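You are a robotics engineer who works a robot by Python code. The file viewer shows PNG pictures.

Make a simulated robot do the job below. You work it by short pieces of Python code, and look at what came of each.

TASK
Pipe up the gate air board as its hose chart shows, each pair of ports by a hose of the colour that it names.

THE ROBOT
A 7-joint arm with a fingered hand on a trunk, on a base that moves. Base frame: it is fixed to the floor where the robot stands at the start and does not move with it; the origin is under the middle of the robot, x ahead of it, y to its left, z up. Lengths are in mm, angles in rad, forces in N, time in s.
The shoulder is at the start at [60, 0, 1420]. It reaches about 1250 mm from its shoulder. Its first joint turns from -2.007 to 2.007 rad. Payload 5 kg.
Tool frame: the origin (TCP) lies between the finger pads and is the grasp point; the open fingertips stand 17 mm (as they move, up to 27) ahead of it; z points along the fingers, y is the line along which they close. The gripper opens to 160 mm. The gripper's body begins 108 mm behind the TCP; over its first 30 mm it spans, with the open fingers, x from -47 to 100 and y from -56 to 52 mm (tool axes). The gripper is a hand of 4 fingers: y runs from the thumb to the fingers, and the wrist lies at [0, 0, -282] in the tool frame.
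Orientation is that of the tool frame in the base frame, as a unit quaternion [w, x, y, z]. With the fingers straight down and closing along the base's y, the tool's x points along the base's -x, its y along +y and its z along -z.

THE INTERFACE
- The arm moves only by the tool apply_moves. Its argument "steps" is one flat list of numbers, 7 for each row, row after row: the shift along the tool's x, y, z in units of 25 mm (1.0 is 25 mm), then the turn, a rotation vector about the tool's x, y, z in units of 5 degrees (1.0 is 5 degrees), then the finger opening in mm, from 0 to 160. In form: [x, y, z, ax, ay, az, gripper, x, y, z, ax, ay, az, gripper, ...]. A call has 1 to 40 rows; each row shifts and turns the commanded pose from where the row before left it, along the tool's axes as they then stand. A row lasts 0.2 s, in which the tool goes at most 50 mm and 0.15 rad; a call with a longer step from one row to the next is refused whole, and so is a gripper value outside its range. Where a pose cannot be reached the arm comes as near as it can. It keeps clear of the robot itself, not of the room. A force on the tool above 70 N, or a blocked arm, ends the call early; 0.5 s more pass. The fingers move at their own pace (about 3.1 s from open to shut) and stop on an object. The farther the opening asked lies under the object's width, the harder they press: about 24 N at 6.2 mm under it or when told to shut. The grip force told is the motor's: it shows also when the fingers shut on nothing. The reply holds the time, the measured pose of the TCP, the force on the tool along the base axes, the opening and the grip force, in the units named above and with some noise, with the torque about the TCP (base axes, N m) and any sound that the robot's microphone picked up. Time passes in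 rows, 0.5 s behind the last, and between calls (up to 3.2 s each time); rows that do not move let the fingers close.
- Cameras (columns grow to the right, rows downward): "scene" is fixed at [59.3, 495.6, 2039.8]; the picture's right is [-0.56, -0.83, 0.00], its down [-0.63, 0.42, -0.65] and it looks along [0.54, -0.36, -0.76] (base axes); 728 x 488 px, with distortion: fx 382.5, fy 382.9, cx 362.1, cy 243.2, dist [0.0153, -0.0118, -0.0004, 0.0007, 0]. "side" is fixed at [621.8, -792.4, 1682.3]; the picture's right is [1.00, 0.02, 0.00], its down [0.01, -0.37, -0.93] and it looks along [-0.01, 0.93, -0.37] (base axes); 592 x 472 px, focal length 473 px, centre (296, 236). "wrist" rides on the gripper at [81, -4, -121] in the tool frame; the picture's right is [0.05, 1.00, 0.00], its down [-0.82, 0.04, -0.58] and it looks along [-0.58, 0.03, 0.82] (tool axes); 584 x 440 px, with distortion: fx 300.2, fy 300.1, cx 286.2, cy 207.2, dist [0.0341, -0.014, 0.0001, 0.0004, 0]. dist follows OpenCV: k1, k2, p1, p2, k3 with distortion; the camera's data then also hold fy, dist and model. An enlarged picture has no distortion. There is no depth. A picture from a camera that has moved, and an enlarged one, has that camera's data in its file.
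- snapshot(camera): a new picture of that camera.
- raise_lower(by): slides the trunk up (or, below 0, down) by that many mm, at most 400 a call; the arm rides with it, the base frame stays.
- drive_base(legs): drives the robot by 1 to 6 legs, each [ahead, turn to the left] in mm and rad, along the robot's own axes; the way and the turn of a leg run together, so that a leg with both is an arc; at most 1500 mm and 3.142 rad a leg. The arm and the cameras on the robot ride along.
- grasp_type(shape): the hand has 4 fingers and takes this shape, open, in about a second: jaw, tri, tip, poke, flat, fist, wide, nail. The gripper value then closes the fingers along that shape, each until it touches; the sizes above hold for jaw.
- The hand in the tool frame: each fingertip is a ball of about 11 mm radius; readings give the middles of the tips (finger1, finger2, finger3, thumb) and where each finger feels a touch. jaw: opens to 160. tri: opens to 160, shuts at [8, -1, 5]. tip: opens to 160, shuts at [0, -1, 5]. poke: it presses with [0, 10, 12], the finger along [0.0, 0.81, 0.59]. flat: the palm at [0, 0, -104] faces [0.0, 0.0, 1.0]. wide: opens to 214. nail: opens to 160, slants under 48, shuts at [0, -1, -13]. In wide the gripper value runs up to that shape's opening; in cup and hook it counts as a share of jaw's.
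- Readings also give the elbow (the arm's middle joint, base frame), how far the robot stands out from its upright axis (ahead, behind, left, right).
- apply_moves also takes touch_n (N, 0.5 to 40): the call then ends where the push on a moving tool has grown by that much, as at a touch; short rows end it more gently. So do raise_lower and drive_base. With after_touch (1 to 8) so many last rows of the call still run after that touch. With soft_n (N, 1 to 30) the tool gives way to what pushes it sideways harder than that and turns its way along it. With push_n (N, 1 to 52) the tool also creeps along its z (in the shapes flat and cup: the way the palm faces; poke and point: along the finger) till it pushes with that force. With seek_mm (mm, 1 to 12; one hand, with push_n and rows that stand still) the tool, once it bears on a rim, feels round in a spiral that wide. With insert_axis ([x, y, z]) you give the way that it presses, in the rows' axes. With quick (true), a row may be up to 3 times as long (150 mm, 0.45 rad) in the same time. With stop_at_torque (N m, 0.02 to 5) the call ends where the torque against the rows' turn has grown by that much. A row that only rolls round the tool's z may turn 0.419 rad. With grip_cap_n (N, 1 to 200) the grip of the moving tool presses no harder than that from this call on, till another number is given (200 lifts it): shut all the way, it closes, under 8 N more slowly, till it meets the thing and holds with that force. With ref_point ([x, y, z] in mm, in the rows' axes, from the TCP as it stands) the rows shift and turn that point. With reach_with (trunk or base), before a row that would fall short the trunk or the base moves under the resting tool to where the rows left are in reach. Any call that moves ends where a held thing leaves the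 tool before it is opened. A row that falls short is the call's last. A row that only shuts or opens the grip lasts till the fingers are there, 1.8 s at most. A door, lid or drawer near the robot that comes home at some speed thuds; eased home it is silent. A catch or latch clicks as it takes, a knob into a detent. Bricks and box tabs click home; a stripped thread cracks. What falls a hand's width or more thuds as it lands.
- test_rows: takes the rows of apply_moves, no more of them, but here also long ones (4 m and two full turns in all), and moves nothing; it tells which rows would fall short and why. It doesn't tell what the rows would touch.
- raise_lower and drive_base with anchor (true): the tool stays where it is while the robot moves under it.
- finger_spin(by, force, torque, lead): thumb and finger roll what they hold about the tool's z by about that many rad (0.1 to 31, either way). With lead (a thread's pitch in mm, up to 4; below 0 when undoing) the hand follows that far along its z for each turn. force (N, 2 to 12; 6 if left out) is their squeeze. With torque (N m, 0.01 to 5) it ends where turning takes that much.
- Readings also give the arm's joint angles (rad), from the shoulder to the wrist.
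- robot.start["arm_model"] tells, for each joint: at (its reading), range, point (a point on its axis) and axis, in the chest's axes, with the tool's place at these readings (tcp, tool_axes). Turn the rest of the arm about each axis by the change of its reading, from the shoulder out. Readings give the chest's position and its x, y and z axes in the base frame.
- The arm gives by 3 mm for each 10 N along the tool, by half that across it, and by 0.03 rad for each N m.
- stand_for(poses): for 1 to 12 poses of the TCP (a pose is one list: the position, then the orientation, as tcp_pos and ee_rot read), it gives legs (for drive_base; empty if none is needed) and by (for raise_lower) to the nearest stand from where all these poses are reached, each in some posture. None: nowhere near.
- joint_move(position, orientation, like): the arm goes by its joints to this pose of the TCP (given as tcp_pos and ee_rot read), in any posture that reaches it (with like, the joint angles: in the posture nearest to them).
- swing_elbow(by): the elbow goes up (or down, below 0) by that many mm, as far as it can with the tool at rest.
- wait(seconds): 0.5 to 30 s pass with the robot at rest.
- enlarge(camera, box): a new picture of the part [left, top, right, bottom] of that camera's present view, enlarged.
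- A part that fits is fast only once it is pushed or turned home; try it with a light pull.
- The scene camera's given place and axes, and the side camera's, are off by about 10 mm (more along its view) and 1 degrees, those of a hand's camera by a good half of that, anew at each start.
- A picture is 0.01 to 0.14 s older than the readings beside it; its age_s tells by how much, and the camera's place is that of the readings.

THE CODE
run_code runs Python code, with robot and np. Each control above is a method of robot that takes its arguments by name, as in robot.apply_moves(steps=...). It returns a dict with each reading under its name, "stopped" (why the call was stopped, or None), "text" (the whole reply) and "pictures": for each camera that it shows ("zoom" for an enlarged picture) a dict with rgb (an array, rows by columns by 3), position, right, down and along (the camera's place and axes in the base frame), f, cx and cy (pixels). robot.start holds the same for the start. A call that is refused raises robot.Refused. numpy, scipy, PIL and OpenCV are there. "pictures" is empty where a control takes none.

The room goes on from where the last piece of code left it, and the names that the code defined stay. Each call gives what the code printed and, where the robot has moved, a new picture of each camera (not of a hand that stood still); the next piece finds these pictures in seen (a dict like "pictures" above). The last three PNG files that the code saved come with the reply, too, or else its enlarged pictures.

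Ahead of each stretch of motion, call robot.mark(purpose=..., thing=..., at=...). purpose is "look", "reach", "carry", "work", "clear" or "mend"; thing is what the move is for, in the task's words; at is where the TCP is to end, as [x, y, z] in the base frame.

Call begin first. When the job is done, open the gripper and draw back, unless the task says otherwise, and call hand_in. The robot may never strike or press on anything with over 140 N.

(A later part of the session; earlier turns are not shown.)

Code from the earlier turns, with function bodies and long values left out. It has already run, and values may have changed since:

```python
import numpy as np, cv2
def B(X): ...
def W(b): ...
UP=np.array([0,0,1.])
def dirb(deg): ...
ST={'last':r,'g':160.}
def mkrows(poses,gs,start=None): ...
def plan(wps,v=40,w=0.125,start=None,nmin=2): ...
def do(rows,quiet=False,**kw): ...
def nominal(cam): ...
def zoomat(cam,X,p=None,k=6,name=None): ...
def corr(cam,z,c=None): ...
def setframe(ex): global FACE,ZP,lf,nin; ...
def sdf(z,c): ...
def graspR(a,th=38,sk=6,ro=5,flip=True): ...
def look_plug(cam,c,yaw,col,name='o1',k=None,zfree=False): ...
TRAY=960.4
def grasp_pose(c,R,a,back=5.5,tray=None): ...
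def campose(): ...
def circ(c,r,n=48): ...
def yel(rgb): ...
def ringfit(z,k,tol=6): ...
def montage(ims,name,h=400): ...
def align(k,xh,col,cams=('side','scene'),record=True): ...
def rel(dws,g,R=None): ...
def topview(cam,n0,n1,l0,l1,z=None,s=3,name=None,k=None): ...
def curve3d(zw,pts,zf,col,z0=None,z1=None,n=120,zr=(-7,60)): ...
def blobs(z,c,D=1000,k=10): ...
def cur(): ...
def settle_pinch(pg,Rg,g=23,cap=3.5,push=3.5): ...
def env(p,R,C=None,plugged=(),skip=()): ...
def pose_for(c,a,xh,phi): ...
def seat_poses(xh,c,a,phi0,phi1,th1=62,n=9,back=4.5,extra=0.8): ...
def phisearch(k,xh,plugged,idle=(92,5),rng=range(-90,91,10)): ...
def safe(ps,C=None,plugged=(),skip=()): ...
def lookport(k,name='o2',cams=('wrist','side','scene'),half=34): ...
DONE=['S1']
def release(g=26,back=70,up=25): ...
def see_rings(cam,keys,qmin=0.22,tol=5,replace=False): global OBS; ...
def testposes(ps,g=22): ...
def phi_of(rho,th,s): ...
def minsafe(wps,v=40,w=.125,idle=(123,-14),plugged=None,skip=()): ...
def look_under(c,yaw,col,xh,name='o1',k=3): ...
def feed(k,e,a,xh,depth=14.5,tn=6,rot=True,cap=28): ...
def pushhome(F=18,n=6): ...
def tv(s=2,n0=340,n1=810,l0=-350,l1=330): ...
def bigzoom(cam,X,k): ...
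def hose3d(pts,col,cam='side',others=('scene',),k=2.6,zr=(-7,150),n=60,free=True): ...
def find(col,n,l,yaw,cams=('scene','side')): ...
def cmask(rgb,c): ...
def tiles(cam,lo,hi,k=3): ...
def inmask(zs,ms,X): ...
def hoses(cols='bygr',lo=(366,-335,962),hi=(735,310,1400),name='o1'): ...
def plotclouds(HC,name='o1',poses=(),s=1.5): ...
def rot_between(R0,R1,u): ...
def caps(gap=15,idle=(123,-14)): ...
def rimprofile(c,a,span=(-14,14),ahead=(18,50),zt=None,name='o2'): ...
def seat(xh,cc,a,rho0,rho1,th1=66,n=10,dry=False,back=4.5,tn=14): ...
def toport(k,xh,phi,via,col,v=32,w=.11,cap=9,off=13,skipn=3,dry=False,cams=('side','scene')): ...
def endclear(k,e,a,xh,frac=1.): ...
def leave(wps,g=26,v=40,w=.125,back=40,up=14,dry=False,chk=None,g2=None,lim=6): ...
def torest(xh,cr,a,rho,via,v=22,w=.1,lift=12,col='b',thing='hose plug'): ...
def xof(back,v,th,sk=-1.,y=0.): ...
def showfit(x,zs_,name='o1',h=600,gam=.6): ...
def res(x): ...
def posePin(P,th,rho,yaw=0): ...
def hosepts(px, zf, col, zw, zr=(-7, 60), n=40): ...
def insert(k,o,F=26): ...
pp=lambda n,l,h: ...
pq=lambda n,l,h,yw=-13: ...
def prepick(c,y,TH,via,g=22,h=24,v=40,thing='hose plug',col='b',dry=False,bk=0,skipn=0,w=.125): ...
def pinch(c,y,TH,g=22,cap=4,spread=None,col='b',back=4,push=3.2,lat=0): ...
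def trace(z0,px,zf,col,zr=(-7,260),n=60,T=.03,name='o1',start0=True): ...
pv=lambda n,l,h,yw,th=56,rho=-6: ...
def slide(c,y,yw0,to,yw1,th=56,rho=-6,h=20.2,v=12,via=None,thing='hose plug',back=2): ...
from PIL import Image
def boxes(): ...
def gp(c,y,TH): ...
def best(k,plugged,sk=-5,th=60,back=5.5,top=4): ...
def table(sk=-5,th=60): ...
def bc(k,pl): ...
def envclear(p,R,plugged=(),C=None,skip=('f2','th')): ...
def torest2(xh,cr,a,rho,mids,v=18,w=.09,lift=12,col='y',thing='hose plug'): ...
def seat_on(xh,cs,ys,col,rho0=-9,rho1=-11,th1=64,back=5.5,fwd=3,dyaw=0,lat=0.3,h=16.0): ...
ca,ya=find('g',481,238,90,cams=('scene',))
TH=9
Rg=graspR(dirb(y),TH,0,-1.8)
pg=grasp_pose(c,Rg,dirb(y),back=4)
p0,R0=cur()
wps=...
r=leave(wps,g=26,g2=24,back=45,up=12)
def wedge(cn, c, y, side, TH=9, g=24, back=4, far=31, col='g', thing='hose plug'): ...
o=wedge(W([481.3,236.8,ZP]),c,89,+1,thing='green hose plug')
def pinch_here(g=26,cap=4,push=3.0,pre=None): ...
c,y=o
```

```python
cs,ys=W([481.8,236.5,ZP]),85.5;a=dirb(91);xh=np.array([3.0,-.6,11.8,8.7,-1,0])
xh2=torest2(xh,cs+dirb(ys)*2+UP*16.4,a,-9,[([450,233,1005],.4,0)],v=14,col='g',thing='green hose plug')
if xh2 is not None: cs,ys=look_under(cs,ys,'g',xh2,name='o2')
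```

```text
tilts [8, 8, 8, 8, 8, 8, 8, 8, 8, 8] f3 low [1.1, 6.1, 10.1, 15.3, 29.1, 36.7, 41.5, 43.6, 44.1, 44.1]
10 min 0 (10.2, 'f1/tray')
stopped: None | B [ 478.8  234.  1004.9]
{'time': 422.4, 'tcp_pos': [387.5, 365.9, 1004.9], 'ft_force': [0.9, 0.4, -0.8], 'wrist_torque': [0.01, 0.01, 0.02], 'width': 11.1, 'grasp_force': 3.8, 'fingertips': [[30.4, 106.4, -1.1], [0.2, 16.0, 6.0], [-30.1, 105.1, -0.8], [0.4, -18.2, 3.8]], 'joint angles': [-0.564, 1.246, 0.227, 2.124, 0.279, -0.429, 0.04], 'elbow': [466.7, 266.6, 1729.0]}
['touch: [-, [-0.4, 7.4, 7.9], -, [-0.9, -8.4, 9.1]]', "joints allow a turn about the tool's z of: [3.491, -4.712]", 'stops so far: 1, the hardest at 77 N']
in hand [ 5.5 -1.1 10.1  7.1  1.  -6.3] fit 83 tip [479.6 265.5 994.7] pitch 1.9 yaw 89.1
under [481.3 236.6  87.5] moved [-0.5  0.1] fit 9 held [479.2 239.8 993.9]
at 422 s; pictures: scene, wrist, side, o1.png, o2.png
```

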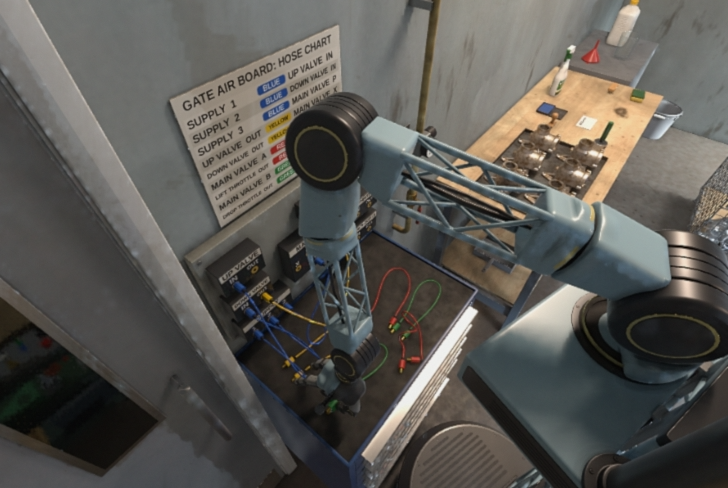

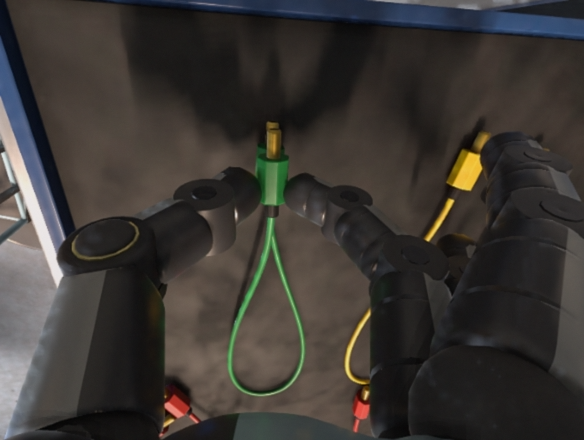

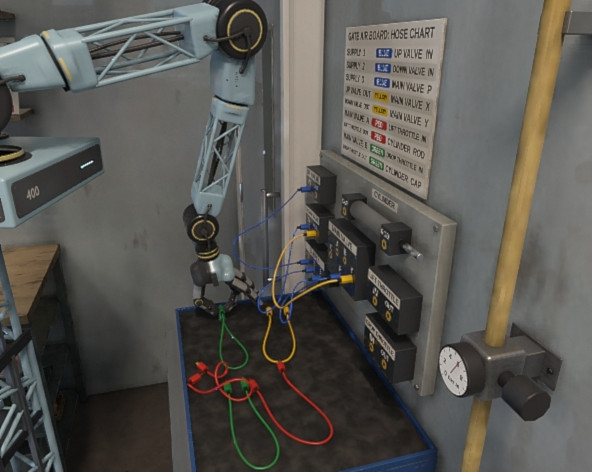

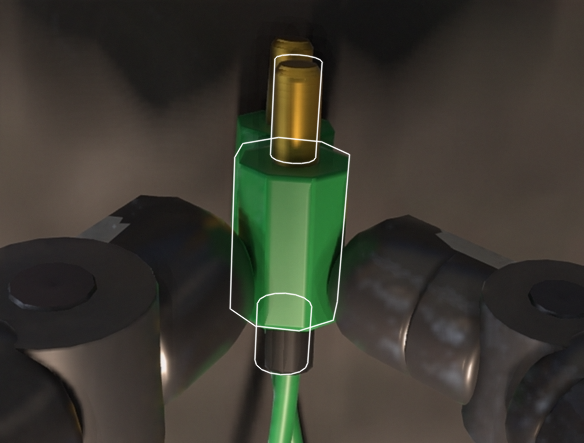

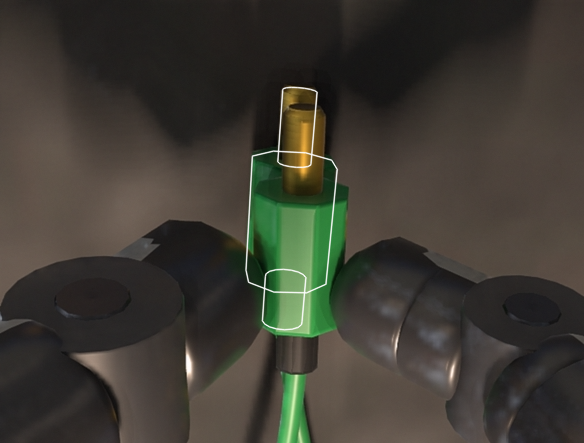

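```python
xh=np.array([3.5,-.8,11.7,8.5,-1,0])
x2=seat_on(xh,cs,ys,'g',dyaw=3,back=5.8,th1=65)
```

```text
low {'f2': 16.2, 'th': 7.9, 'f1': 68.6, 'f3': 15.0, 'cam': 106.1, 'palm': 19.2} env (np.float64(19.1), 'palm', 'tray') (np.float64(48.9), 'f1', 'tray')
stopped: None | B [482.5 230.6 984.3]
{'time': 426.4, 'tcp_pos': [392.0, 363.7, 984.3], 'ft_force': [-0.1, -0.6, 0.6], 'wrist_torque': [0.0, -0.03, 0.03], 'width': 9.3, 'grasp_force': 1.4, 'fingertips': [[30.0, 117.3, -8.9], [0.2, 16.0, 6.0], [-29.5, 119.1, -8.7], [0.4, -18.2, 3.8]], 'joint angles': [0.36, 1.768, 0.494, 1.861, -1.852, -0.501, 1.035], 'elbow': [518.2, -149.5, 1475.7]}
['touch: [-, [1.0, 7.8, 5.9], -, [-1.2, -8.3, 4.8]]', "joints allow a turn about the tool's z of: [1.92, -1.222]", 'stops so far: 1, the hardest at 77 N']
in hand [ 3.9  0.2  9.9 60.9 -1.8  3.9] fit 19 tip [483.5 264.7 986.8] pitch 4.3 yaw 90.5
at 426 s; pictures: scene, wrist, side, o1.png
```

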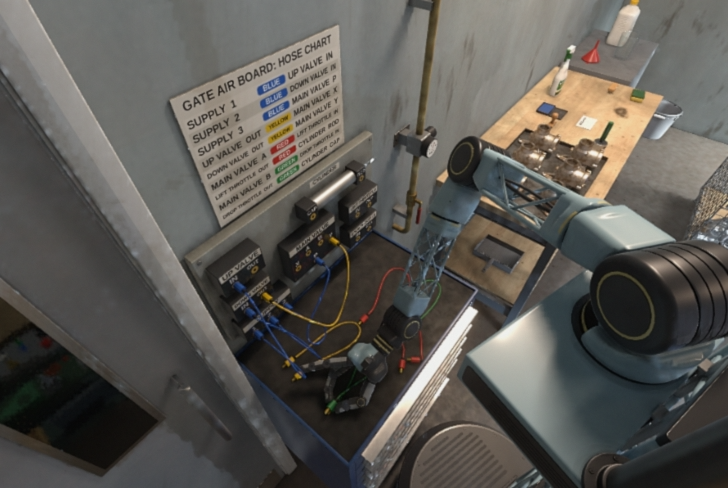

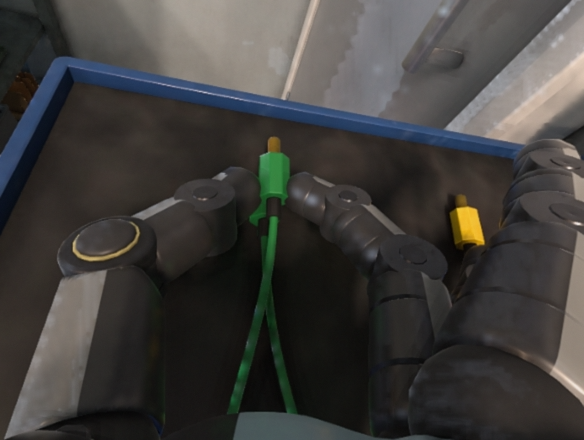

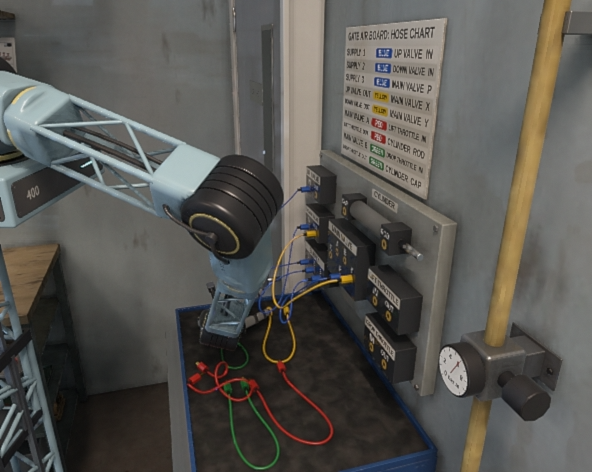

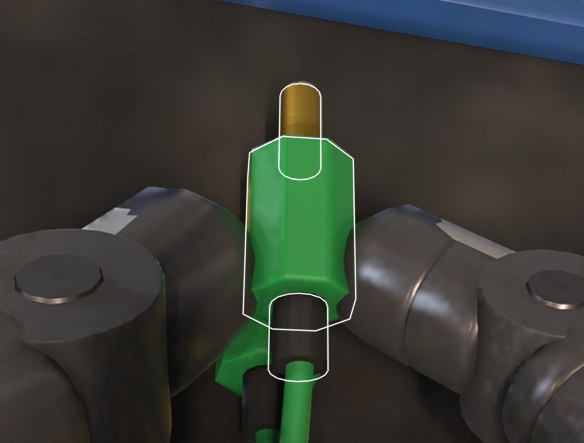

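```python
xh=x2.copy()
phisearch('B',xh,DONE,idle=(94,4.5),rng=range(-70,31,5))
phi=-14
o=toport('B',xh,phi,[([-3,-3,22],.02),([478,160,1075],.15),([530,40,1195],.55),([618,-18,1236],.95)],'g',cap=28,v=36)
```

```text
B -70:2(f1/cap) -65:7(f1/tube) -60:10(f1/tube) -55:12(f1/tube) -50:14(f1/main) -45:10(f1/main) -40:5(f1/main) -35:1(f1/main) -30:1(f1/main) -25:6(f1/main) -20:10(f1/main) -15:14(f1/main) -10:17(f2/Y) -5:15(f2/Y) 0:13(f2/Y) 5:10(f2/Y) 10:6(f2/Y) 15:4(f2/Y) 20:1(f2/Y) 25:-2(f2/Y) 30:-4(f2/Y)
19 min 18 (24.5, 'f2/Y') [12.3, 36.1, 62.5, 86.3, 109.8, 131.8, 123.7, 109.8, 102.9, 102.4, 93.3, 88.1, 86.6, 86.6, 85.9, 66.0, 35.9, 25.7, 24.5]
stopped: None | B [ 689.8  -16.1 1232. ]
{'time': 431.0, 'tcp_pos': [663.3, 189.9, 1232.0], 'ft_force': [-0.9, 0.6, 0.2], 'wrist_torque': [0.01, 0.0, 0.0], 'width': 8.4, 'grasp_force': 10.6, 'fingertips': [[30.4, 92.8, 5.1], [0.4, 13.9, 5.3], [-29.8, 92.3, 4.9], [0.5, -15.8, 3.7]], 'joint angles': [0.621, 1.599, 0.941, 2.334, -0.002, -1.445, 0.195], 'elbow': [486.0, -261.8, 1571.6]}
['touch: [-, [0.4, 8.0, 6.3], -, [-0.1, -7.2, 4.3]]', "joints allow a turn about the tool's z of: [0.524, -5.76]", 'stops so far: 1, the hardest at 77 N']
err [-1.2  4.1  0.4] [0.04 0.04 0.25]
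in hand [ 4.3  0.5 10.1 57.4 -2.5  2.1] fit 19 tip [ 725.   -16.7 1232. ] pitch 3.3 yaw 1.4
wrist ring off [-1.  1.] q 0.73; side ring off [2.6 1. ] q 0.02; scene ring off [-0.1 -0. ] q 0.57; side depth 0.0 score 0.03 lever 0.81; scene depth 0.6 score 0.64 lever 0.26; 
port - tip [13.9 -3.5 -2. ] depth shift 0.4
at 431 s; pictures: scene, wrist, side, o1.png, o2.png
```

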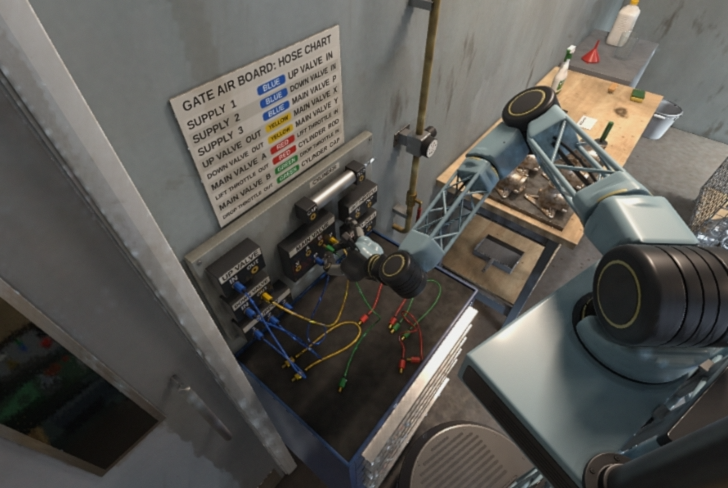

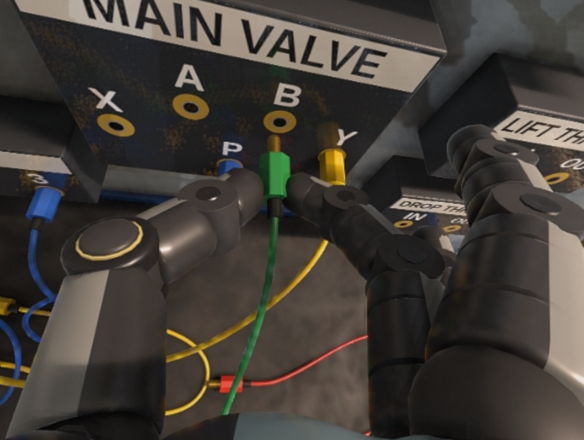

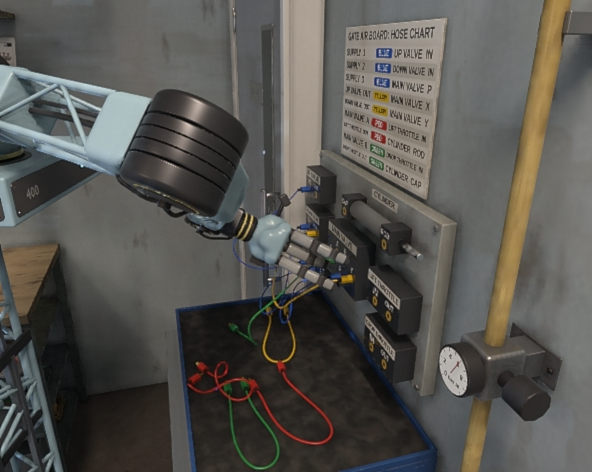

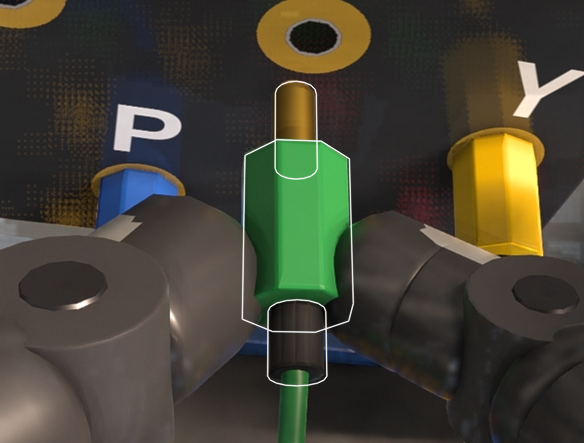

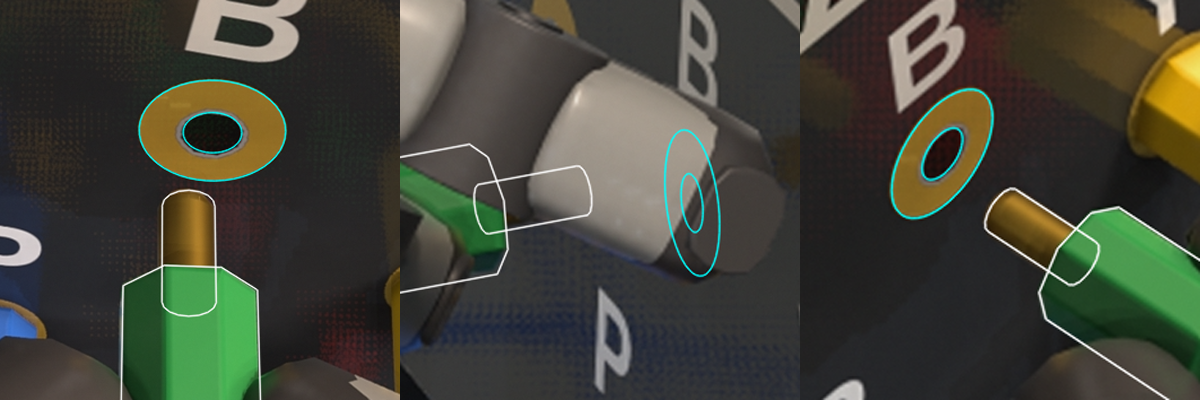

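```python
r=insert('B',o)
tv()
```

```text
{'f2': (8.2, 'main'), 'th': (6.3, 'main'), 'f1': (14.0, 'main'), 'f3': (37.4, 'lift'), 'cam': (71.0, 'cap'), 'palm': (90.5, 'cap')}
stopped: stopped in row 11: the force on the tool changed by as much as was asked; the commanded pose now lies on the row's line, as far along as the tool got | B [ 711.8  -19.1 1233.3]
{'time': 433.9, 'tcp_pos': [685.2, 193.6, 1233.3], 'ft_force': [-1.2, -0.4, -0.1], 'wrist_torque': [-0.02, 0.01, -0.02], 'width': 9.2, 'grasp_force': 23.5, 'fingertips': [[29.7, 94.9, 5.0], [0.9, 12.6, 5.2], [-30.0, 94.3, 3.6], [-0.2, -15.4, 3.4]], 'joint angles': [0.604, 1.569, 0.998, 2.29, 0.126, -1.403, 0.164], 'elbow': [491.8, -254.6, 1584.0]}
['touch: [-, [0.9, 9.1, 5.2], -, [-0.4, -6.5, 4.1]]', "joints allow a turn about the tool's z of: [0.524, -5.934]", 'stops so far: 1, the hardest at 77 N', "stopped in row 11: the force on the tool changed by as much as was asked; the commanded pose now lies on the row's line, as far along as the tool got"]
stem in by 9.3
stopped: None | B [ 719.7  -18.1 1234. ]
{'time': 435.2, 'tcp_pos': [692.5, 196.9, 1234.0], 'ft_force': [-22.3, -5.6, -3.9], 'wrist_torque': [-0.01, 0.1, -0.05], 'width': 9.3, 'grasp_force': 24.4, 'fingertips': [[29.3, 93.6, 3.4], [0.4, 12.9, 5.9], [-30.3, 94.5, 5.2], [-0.2, -15.4, 3.4]], 'joint angles': [0.597, 1.564, 1.005, 2.271, 0.145, -1.386, 0.161], 'elbow': [493.7, -249.1, 1586.8]}
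['mean force: [-12.42, -3.78, -2.05]', 'touch: [-, [0.0, 9.3, 5.5], -, [0.1, -6.6, 4.1]]', "joints allow a turn about the tool's z of: [0.698, -5.934]", 'heard: snap', 'stops so far: 1, the hardest at 77 N']
['S1', 'S2', 'DI', 'UI', 'P', 'S3', 'Y', 'DO', 'B']
at 435 s; pictures: scene, wrist, side, o1.png, o2.png
```

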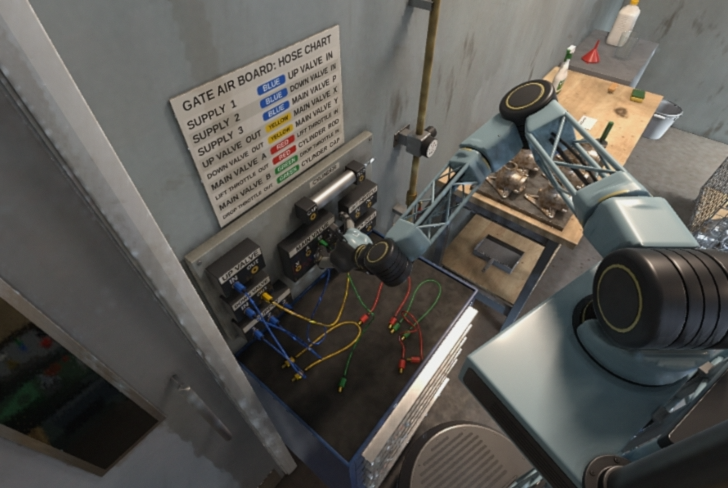

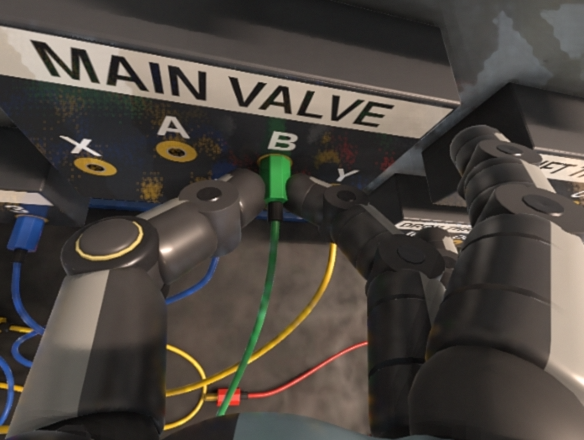

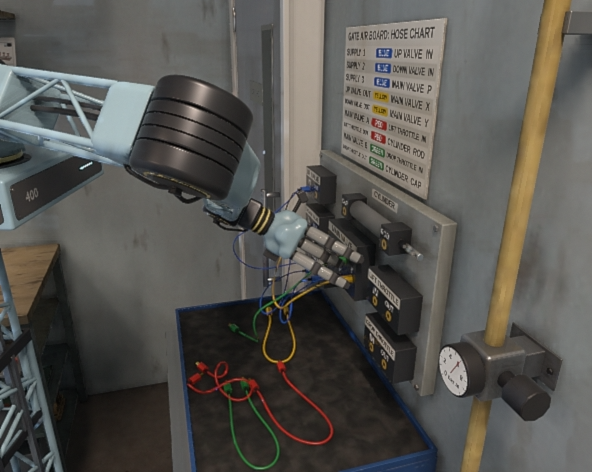

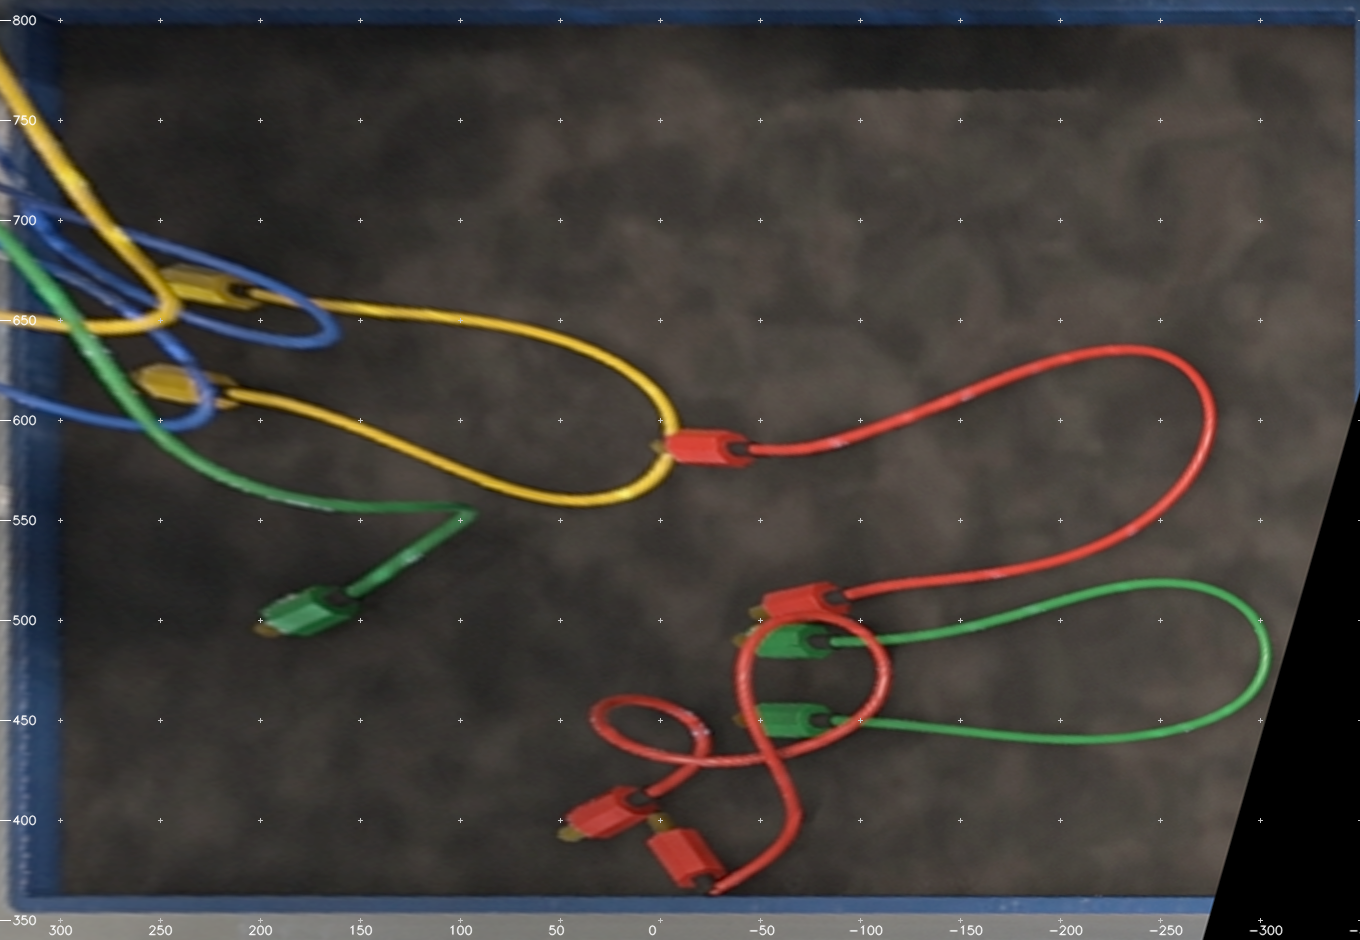

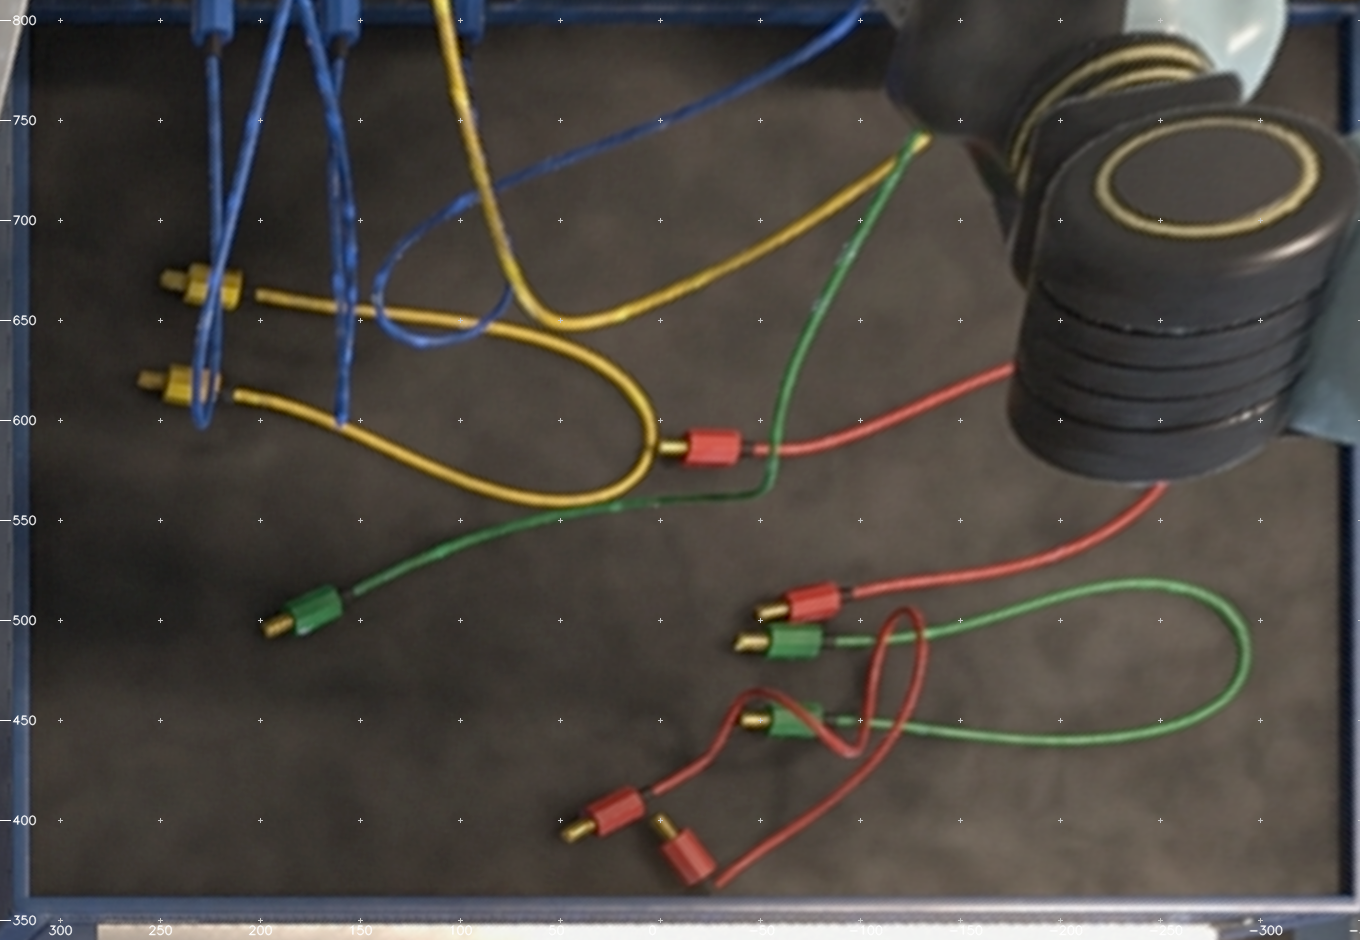

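```python
z1=corr('side',zoomat('side',W([620,60,1100]),corr('side',nominal('side')),k=3.6));Image.fromarray(z1['rgb']).save('o1.png')
z2=corr('scene',zoomat('scene',W([620,60,1100]),corr('scene',nominal('scene')),k=3.4));Image.fromarray(z2['rgb']).save('o2.png')
c,y=find('g',504,173,116)
```

```text
scene plug [505.1 173.8 113.8] moved [1.1 0.8] fit 36
side plug [505.  174.1 113.7] moved [1.  1.1] fit 34
at 435 s; pictures: o1.png, o2.png
```

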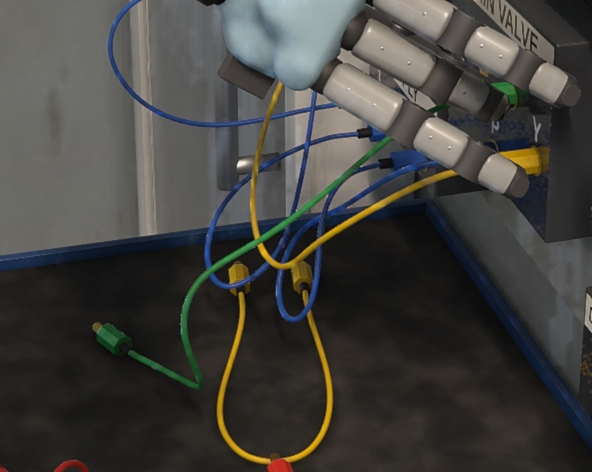

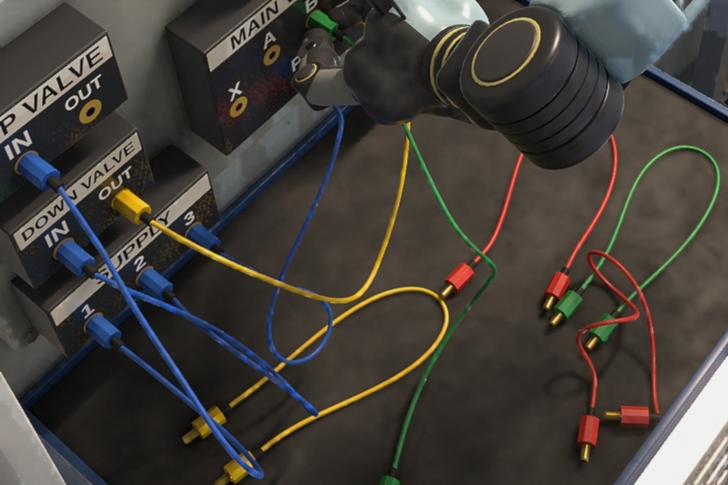

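```python
HG=trace(z2,[(395,470),(403,435),(420,390),(443,343),(470,305),(493,275),(485,257),(460,232),(435,190),(415,148),(405,125)],[z1],'g',name='o1')
HY=trace(z2,[(152,220),(200,248),(250,273),(300,292),(338,300),(366,287),(386,245),(400,190),(408,135)],[z1],'y',zr=(40,260),name='o2',start0=False)
print(np.array([B(x) for x in HG[::5]]).round());print(np.array([B(x) for x in HY[::5]]).round())
HG=np.vstack([HG,np.linspace(HG[-1],W([700,-21,1230]),8)]);HY=np.vstack([HY,np.linspace(HY[-1],W([700,-64,1203]),8)])
TH=9;Rg=graspR(dirb(y),TH,0,-1.8);pg=grasp_pose(c,Rg,dirb(y),back=4);p0,R0=cur()
wps=[(W([612,10,1278]),rot_between(R0,Rg,.15)),(W([520,110,1200]),rot_between(R0,Rg,.5)),(W([468,165,1075]),rot_between(R0,Rg,.9)),(pg+UP*22,Rg)]
leave(wps,g=24,g2=21,back=45,up=16,dry=True,chk=np.vstack([HG,HY]))
```

```text
[[ 513.  154.  968.]
 [ 525.  130.  973.]
 [ 535.  104.  979.]
 [ 541.   78.  988.]
 [ 544.   52. 1000.]
 [ 542.   29. 1020.]
 [ 533.    8. 1048.]
 [ 531.    5. 1093.]
 [ 552.   10. 1117.]
 [ 576.    8. 1132.]
 [ 597.    1. 1149.]
 [ 618.   -6. 1168.]]
[[ 786.  153. 1088.]
 [ 755.  149. 1086.]
 [ 727.  142. 1081.]
 [ 700.  134. 1075.]
 [ 674.  125. 1068.]
 [ 648.  114. 1062.]
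 [ 624.   99. 1057.]
 [ 604.   82. 1076.]
 [ 607.   56. 1083.]
 [ 613.   33. 1101.]
 [ 621.   14. 1122.]
 [ 630.   -4. 1141.]]
rows 23 min clear 17 (24.0, 'f2/tray') [61.3, 79.1, 90.0, 97.0, 93.4, 97.4, 99.3, 99.9, 94.7, 98.5, 94.5, 97.0, 97.0, 90.6, 90.7, 56.7, 32.3, 24.0, 24.0]
hose [20.7, 15.8, 27.8, 46.3, 65.6, 80.1, 87.9, 92.6, 87.7, 68.1, 56.6, 56.3, 65.8, 78.4, 80.3, 68.1, 65.2, 65.6, 54.0, 33.3, 28.7, 28.7]
NOT MOVED would fall short: row 8, 9 (row 8: joint 4 at its end (1 is at the shoulder); short by 26.0 mm and 0.122 rad; another posture of the arm reaches the last pose; with reach_with the robot looks for a place from which the rows are in reach)
fingertips at the last pose, as now bent (base frame): [[484.0, 398.0, 1000.0], [442.0, 323.0, 996.0], [523.0, 354.0, 989.0], [421.0, 304.0, 998.0]]
at 435 s; pictures: scene, wrist, side, o1.png, o2.png
```

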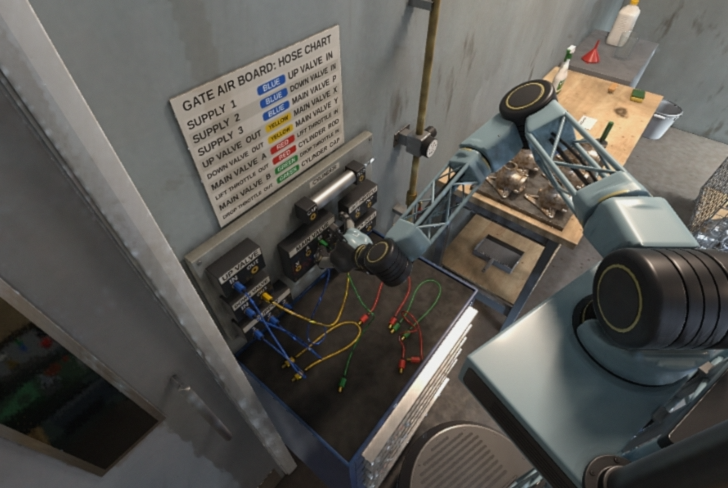

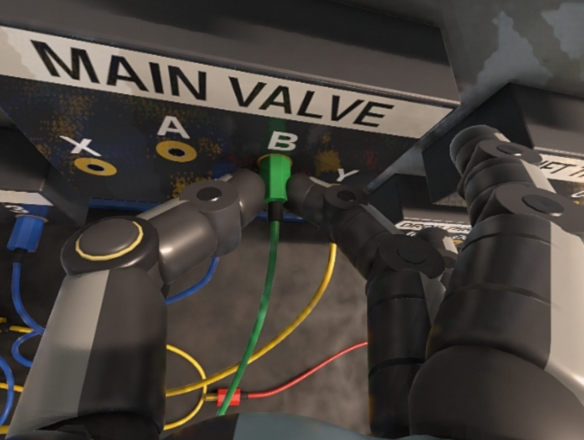

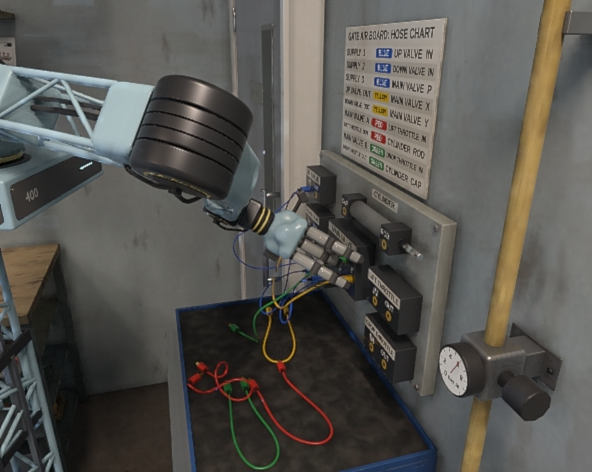

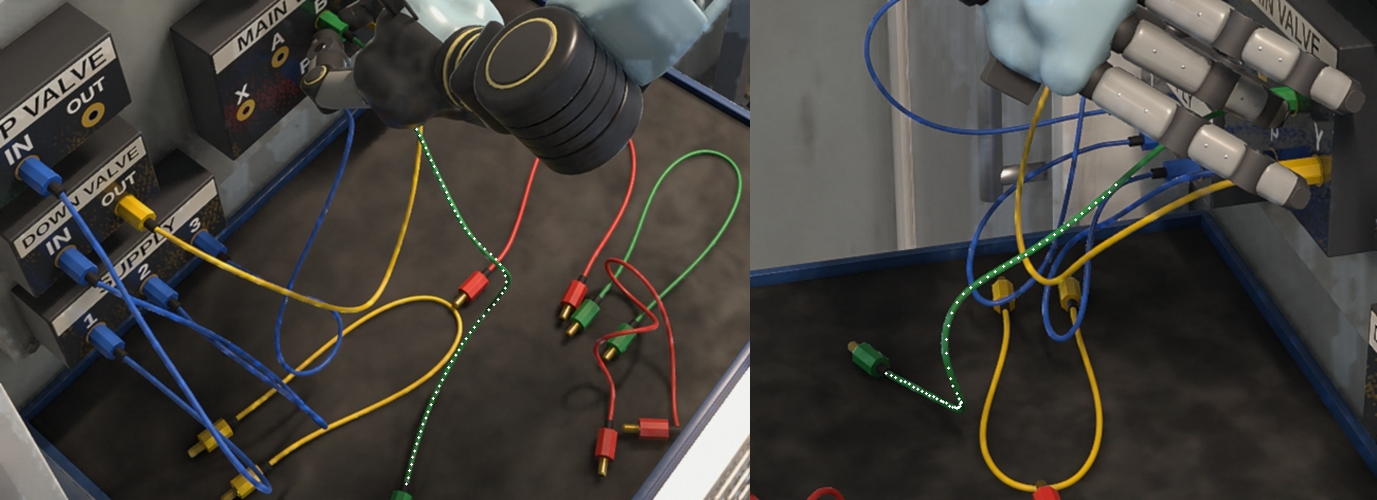

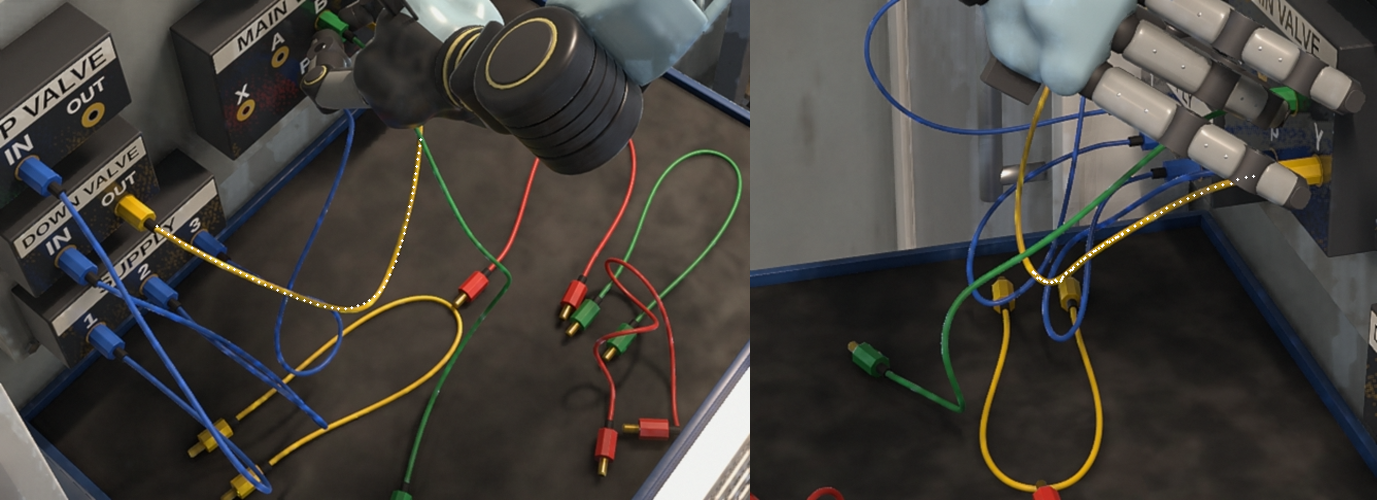

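```python
def poly(bs,n=8):
    P=np.array([W(b) for b in bs]);return np.vstack([np.linspace(P[i],P[i+1],n) for i in range(len(P)-1)])
HY=poly([(706,196,1214),(665,192,1200),(625,170,1155),(605,125,1098),(604,82,1076),(613,33,1101),(630,-4,1141),(665,-50,1190),(706,-64,1204)])
wps=[(W([632,12,1262]),rot_between(R0,Rg,.2)),(W([545,100,1190]),rot_between(R0,Rg,.55)),(W([472,160,1075]),rot_between(R0,Rg,.9)),(pg+UP*22,Rg)]
r=leave(wps,g=24,g2=21,back=42,up=14,chk=np.vstack([HG,HY]))
if r: o=look_plug('wrist',c,y,'g')
```

```text
rows 23 min clear 17 (24.0, 'f2/tray') [53.5, 55.6, 55.1, 57.2, 56.0, 55.3, 58.7, 64.8, 64.0, 66.4, 83.2, 86.2, 90.2, 85.7, 88.5, 56.9, 32.4, 24.0, 24.0]
hose [20.7, 15.8, 27.9, 35.4, 41.9, 48.2, 55.4, 61.4, 67.7, 49.9, 33.9, 33.5, 48.0, 59.5, 26.8, 15.0, 3.2, 20.7, 27.7, 27.4, 26.7, 26.7]
stopped: None | B [ 507.8  171.3 1002.5]
{'time': 440.2, 'tcp_pos': [433.8, 314.6, 1002.5], 'ft_force': [0.4, 0.9, -0.5], 'wrist_torque': [0.0, -0.01, 0.02], 'width': 20.8, 'grasp_force': 0.1, 'fingertips': [[29.9, 123.3, -14.5], [-0.1, 20.6, 6.5], [-29.5, 124.2, -14.1], [0.8, -23.5, 4.4]], 'joint angles': [-0.44, 1.225, 0.178, 1.993, 0.764, -0.024, -0.972], 'elbow': [497.0, 215.5, 1736.7]}
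["joints allow a turn about the tool's z of: [5.061, -4.363]", 'stops so far: 1, the hardest at 77 N']
err [0.6 1.7 1.5]
wrist plug [507.1 173.1 114.8] moved [ 1.9 -0.7] fit 24
at 440 s; pictures: scene, wrist, side, o1.png
```

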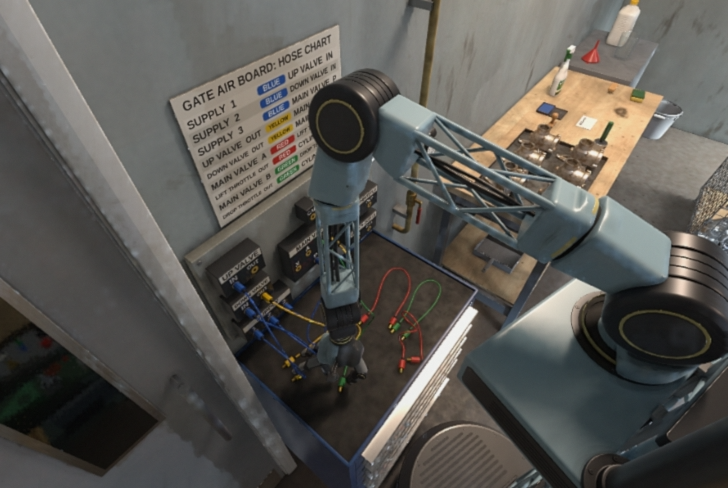

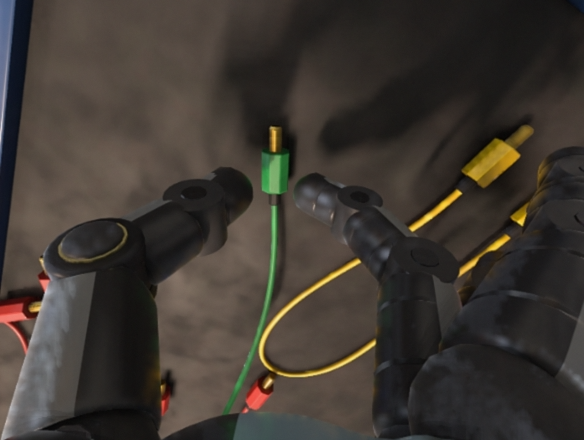

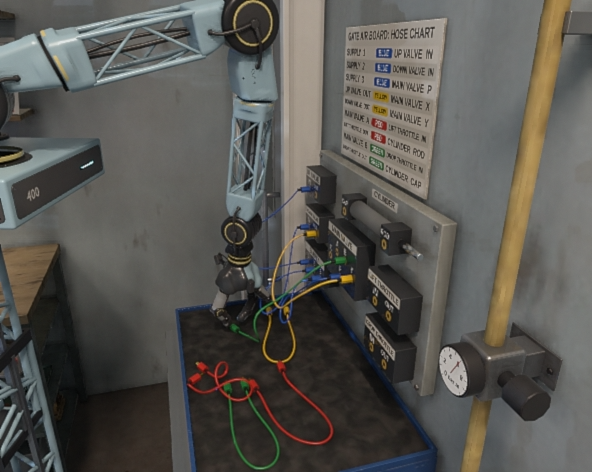

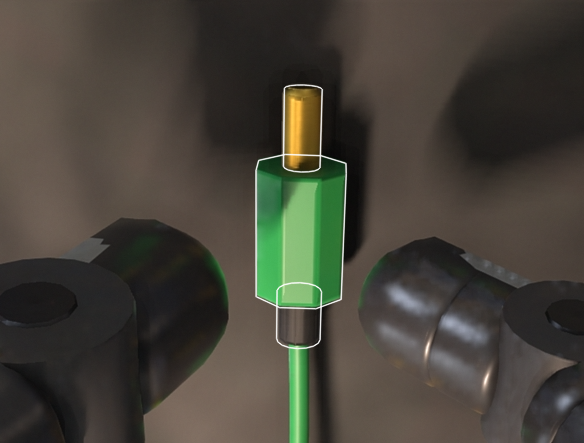

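```python
c,y=o
robot.mark(purpose='reach',thing='green hose plug',at=[float(x) for x in c])
xh=pinch(c,y,TH,g=21,col='g',back=4,push=3)
cs,ys=find('r',587,-25,88,cams=('scene','side'))
```

```text
down [507.7 171.1 981.9] [0.0, 0.8, 0.4] []
stopped: None | B [506.2 170.1 979.5]
{'time': 444.0, 'tcp_pos': [432.7, 313.0, 979.5], 'ft_force': [-0.1, 0.4, 2.7], 'wrist_torque': [0.03, -0.05, 0.01], 'width': 10.7, 'grasp_force': 4.0, 'fingertips': [[29.7, 108.8, -3.5], [-0.3, 14.4, 6.2], [-30.4, 114.0, -5.6], [-0.3, -18.6, 3.9]], 'joint angles': [-0.452, 1.269, 0.161, 1.951, 0.749, -0.007, -0.976], 'elbow': [499.9, 219.4, 1715.5]}
['mean force: [0.5, 0.4, 2.12]', 'touch: [-, [-2.0, 9.0, 11.9], -, [-1.3, -8.9, 9.6]]', "joints allow a turn about the tool's z of: [6.109, -5.585]", 'stops so far: 1, the hardest at 77 N']
x0 [ 1.6  0.  10.9  9.   0.   0. ]
in hand [ 1.4 -0.9 12.   8.6  0.  -1.4] fit 48 tip [493.6 195.2 967.5] pitch 0.6 yaw 114.7
scene plug [586.4 -25.1  91.4] moved [-0.6 -0.1] fit 95
side plug [586.2 -25.1  89.8] moved [-0.8 -0.1] fit 76
at 444 s; pictures: scene, wrist, side, o1.png
```

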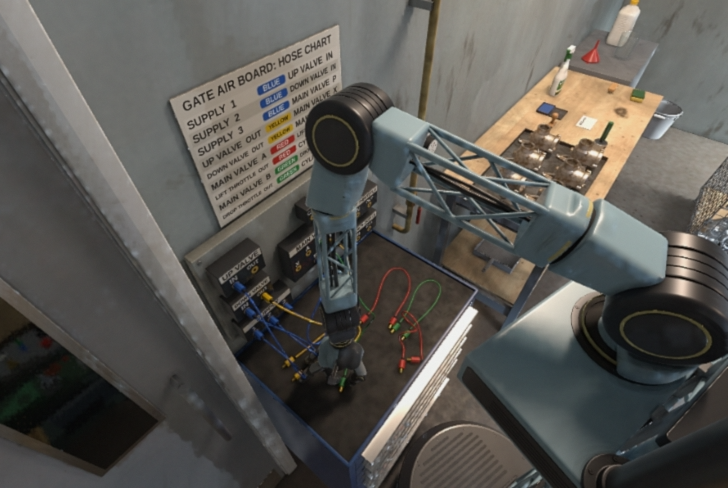

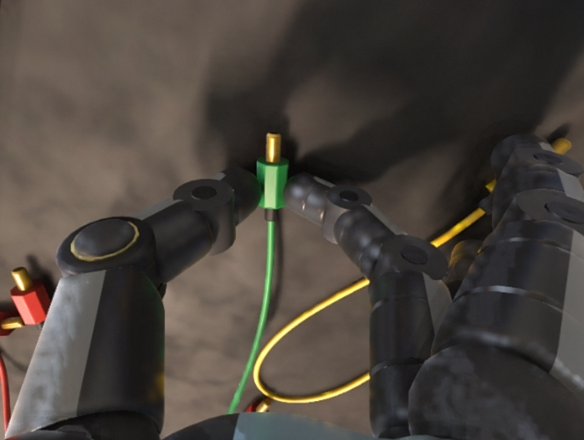

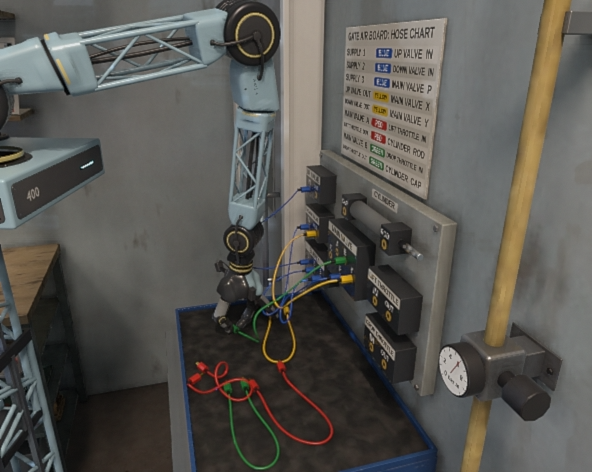

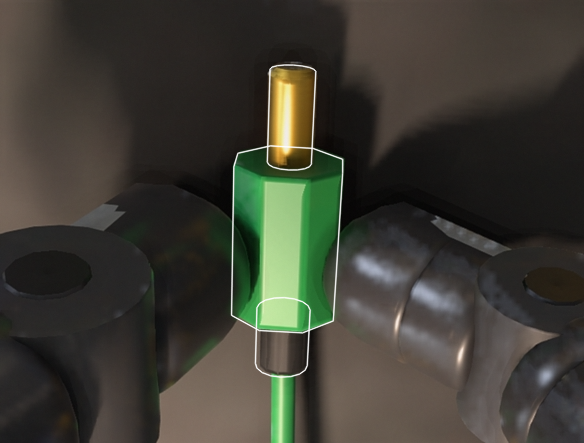

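```python
a=dirb(88);xh=np.array([1.6,-.8,11.7,8.6,-.5,0])
xh2=torest2(xh,cs+dirb(ys)*2+UP*16.4,a,-9,[([494,115,1010],.15,0),([500,25,1020],.5,0),([540,-24,1014],.9,0)],v=24,col='g',thing='green hose plug')
if xh2 is not None: cs,ys=look_under(cs,ys,'r',xh2,name='o2')
```

```text
tilts [9, 9, 9, 9, 8, 8, 8, 8, 8, 8, 8, 8, 8, 8, 8, 8, 8] f3 low [1.0, 6.0, 10.0, 13.0, 21.4, 30.7, 37.0, 42.7, 47.5, 50.8, 53.1, 53.7, 53.2, 49.1, 45.7, 44.5, 44.5]
17 min 0 (10.4, 'f1/tray')
stopped: None | B [ 587.6  -25.8 1002.3]
{'time': 447.7, 'tcp_pos': [568.7, 150.2, 1002.3], 'ft_force': [0.0, 1.1, -0.8], 'wrist_torque': [-0.02, -0.02, 0.03], 'width': 8.4, 'grasp_force': 3.9, 'fingertips': [[29.9, 105.0, -0.6], [0.6, 13.4, 5.7], [-29.8, 106.3, -1.4], [-0.6, -16.9, 4.5]], 'joint angles': [0.15, 1.278, 0.361, 2.009, 0.599, -0.276, -0.922], 'elbow': [546.0, -57.9, 1713.3]}
['touch: [-, [-1.5, 4.6, 9.4], -, [-1.1, -6.8, 9.2]]', "joints allow a turn about the tool's z of: [3.142, -4.712]", 'stops so far: 1, the hardest at 77 N']
in hand [ 2.  -1.1 12.7 12.4 -1.2  1.6] fit 103 tip [589.5   2.1 988.6] pitch -4.0 yaw 88.2
under [587.3 -22.6  88.5] moved [0.9 2.5] fit 55 held [588.6 -23.8 990.4]
at 448 s; pictures: scene, wrist, side, o1.png, o2.png
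```

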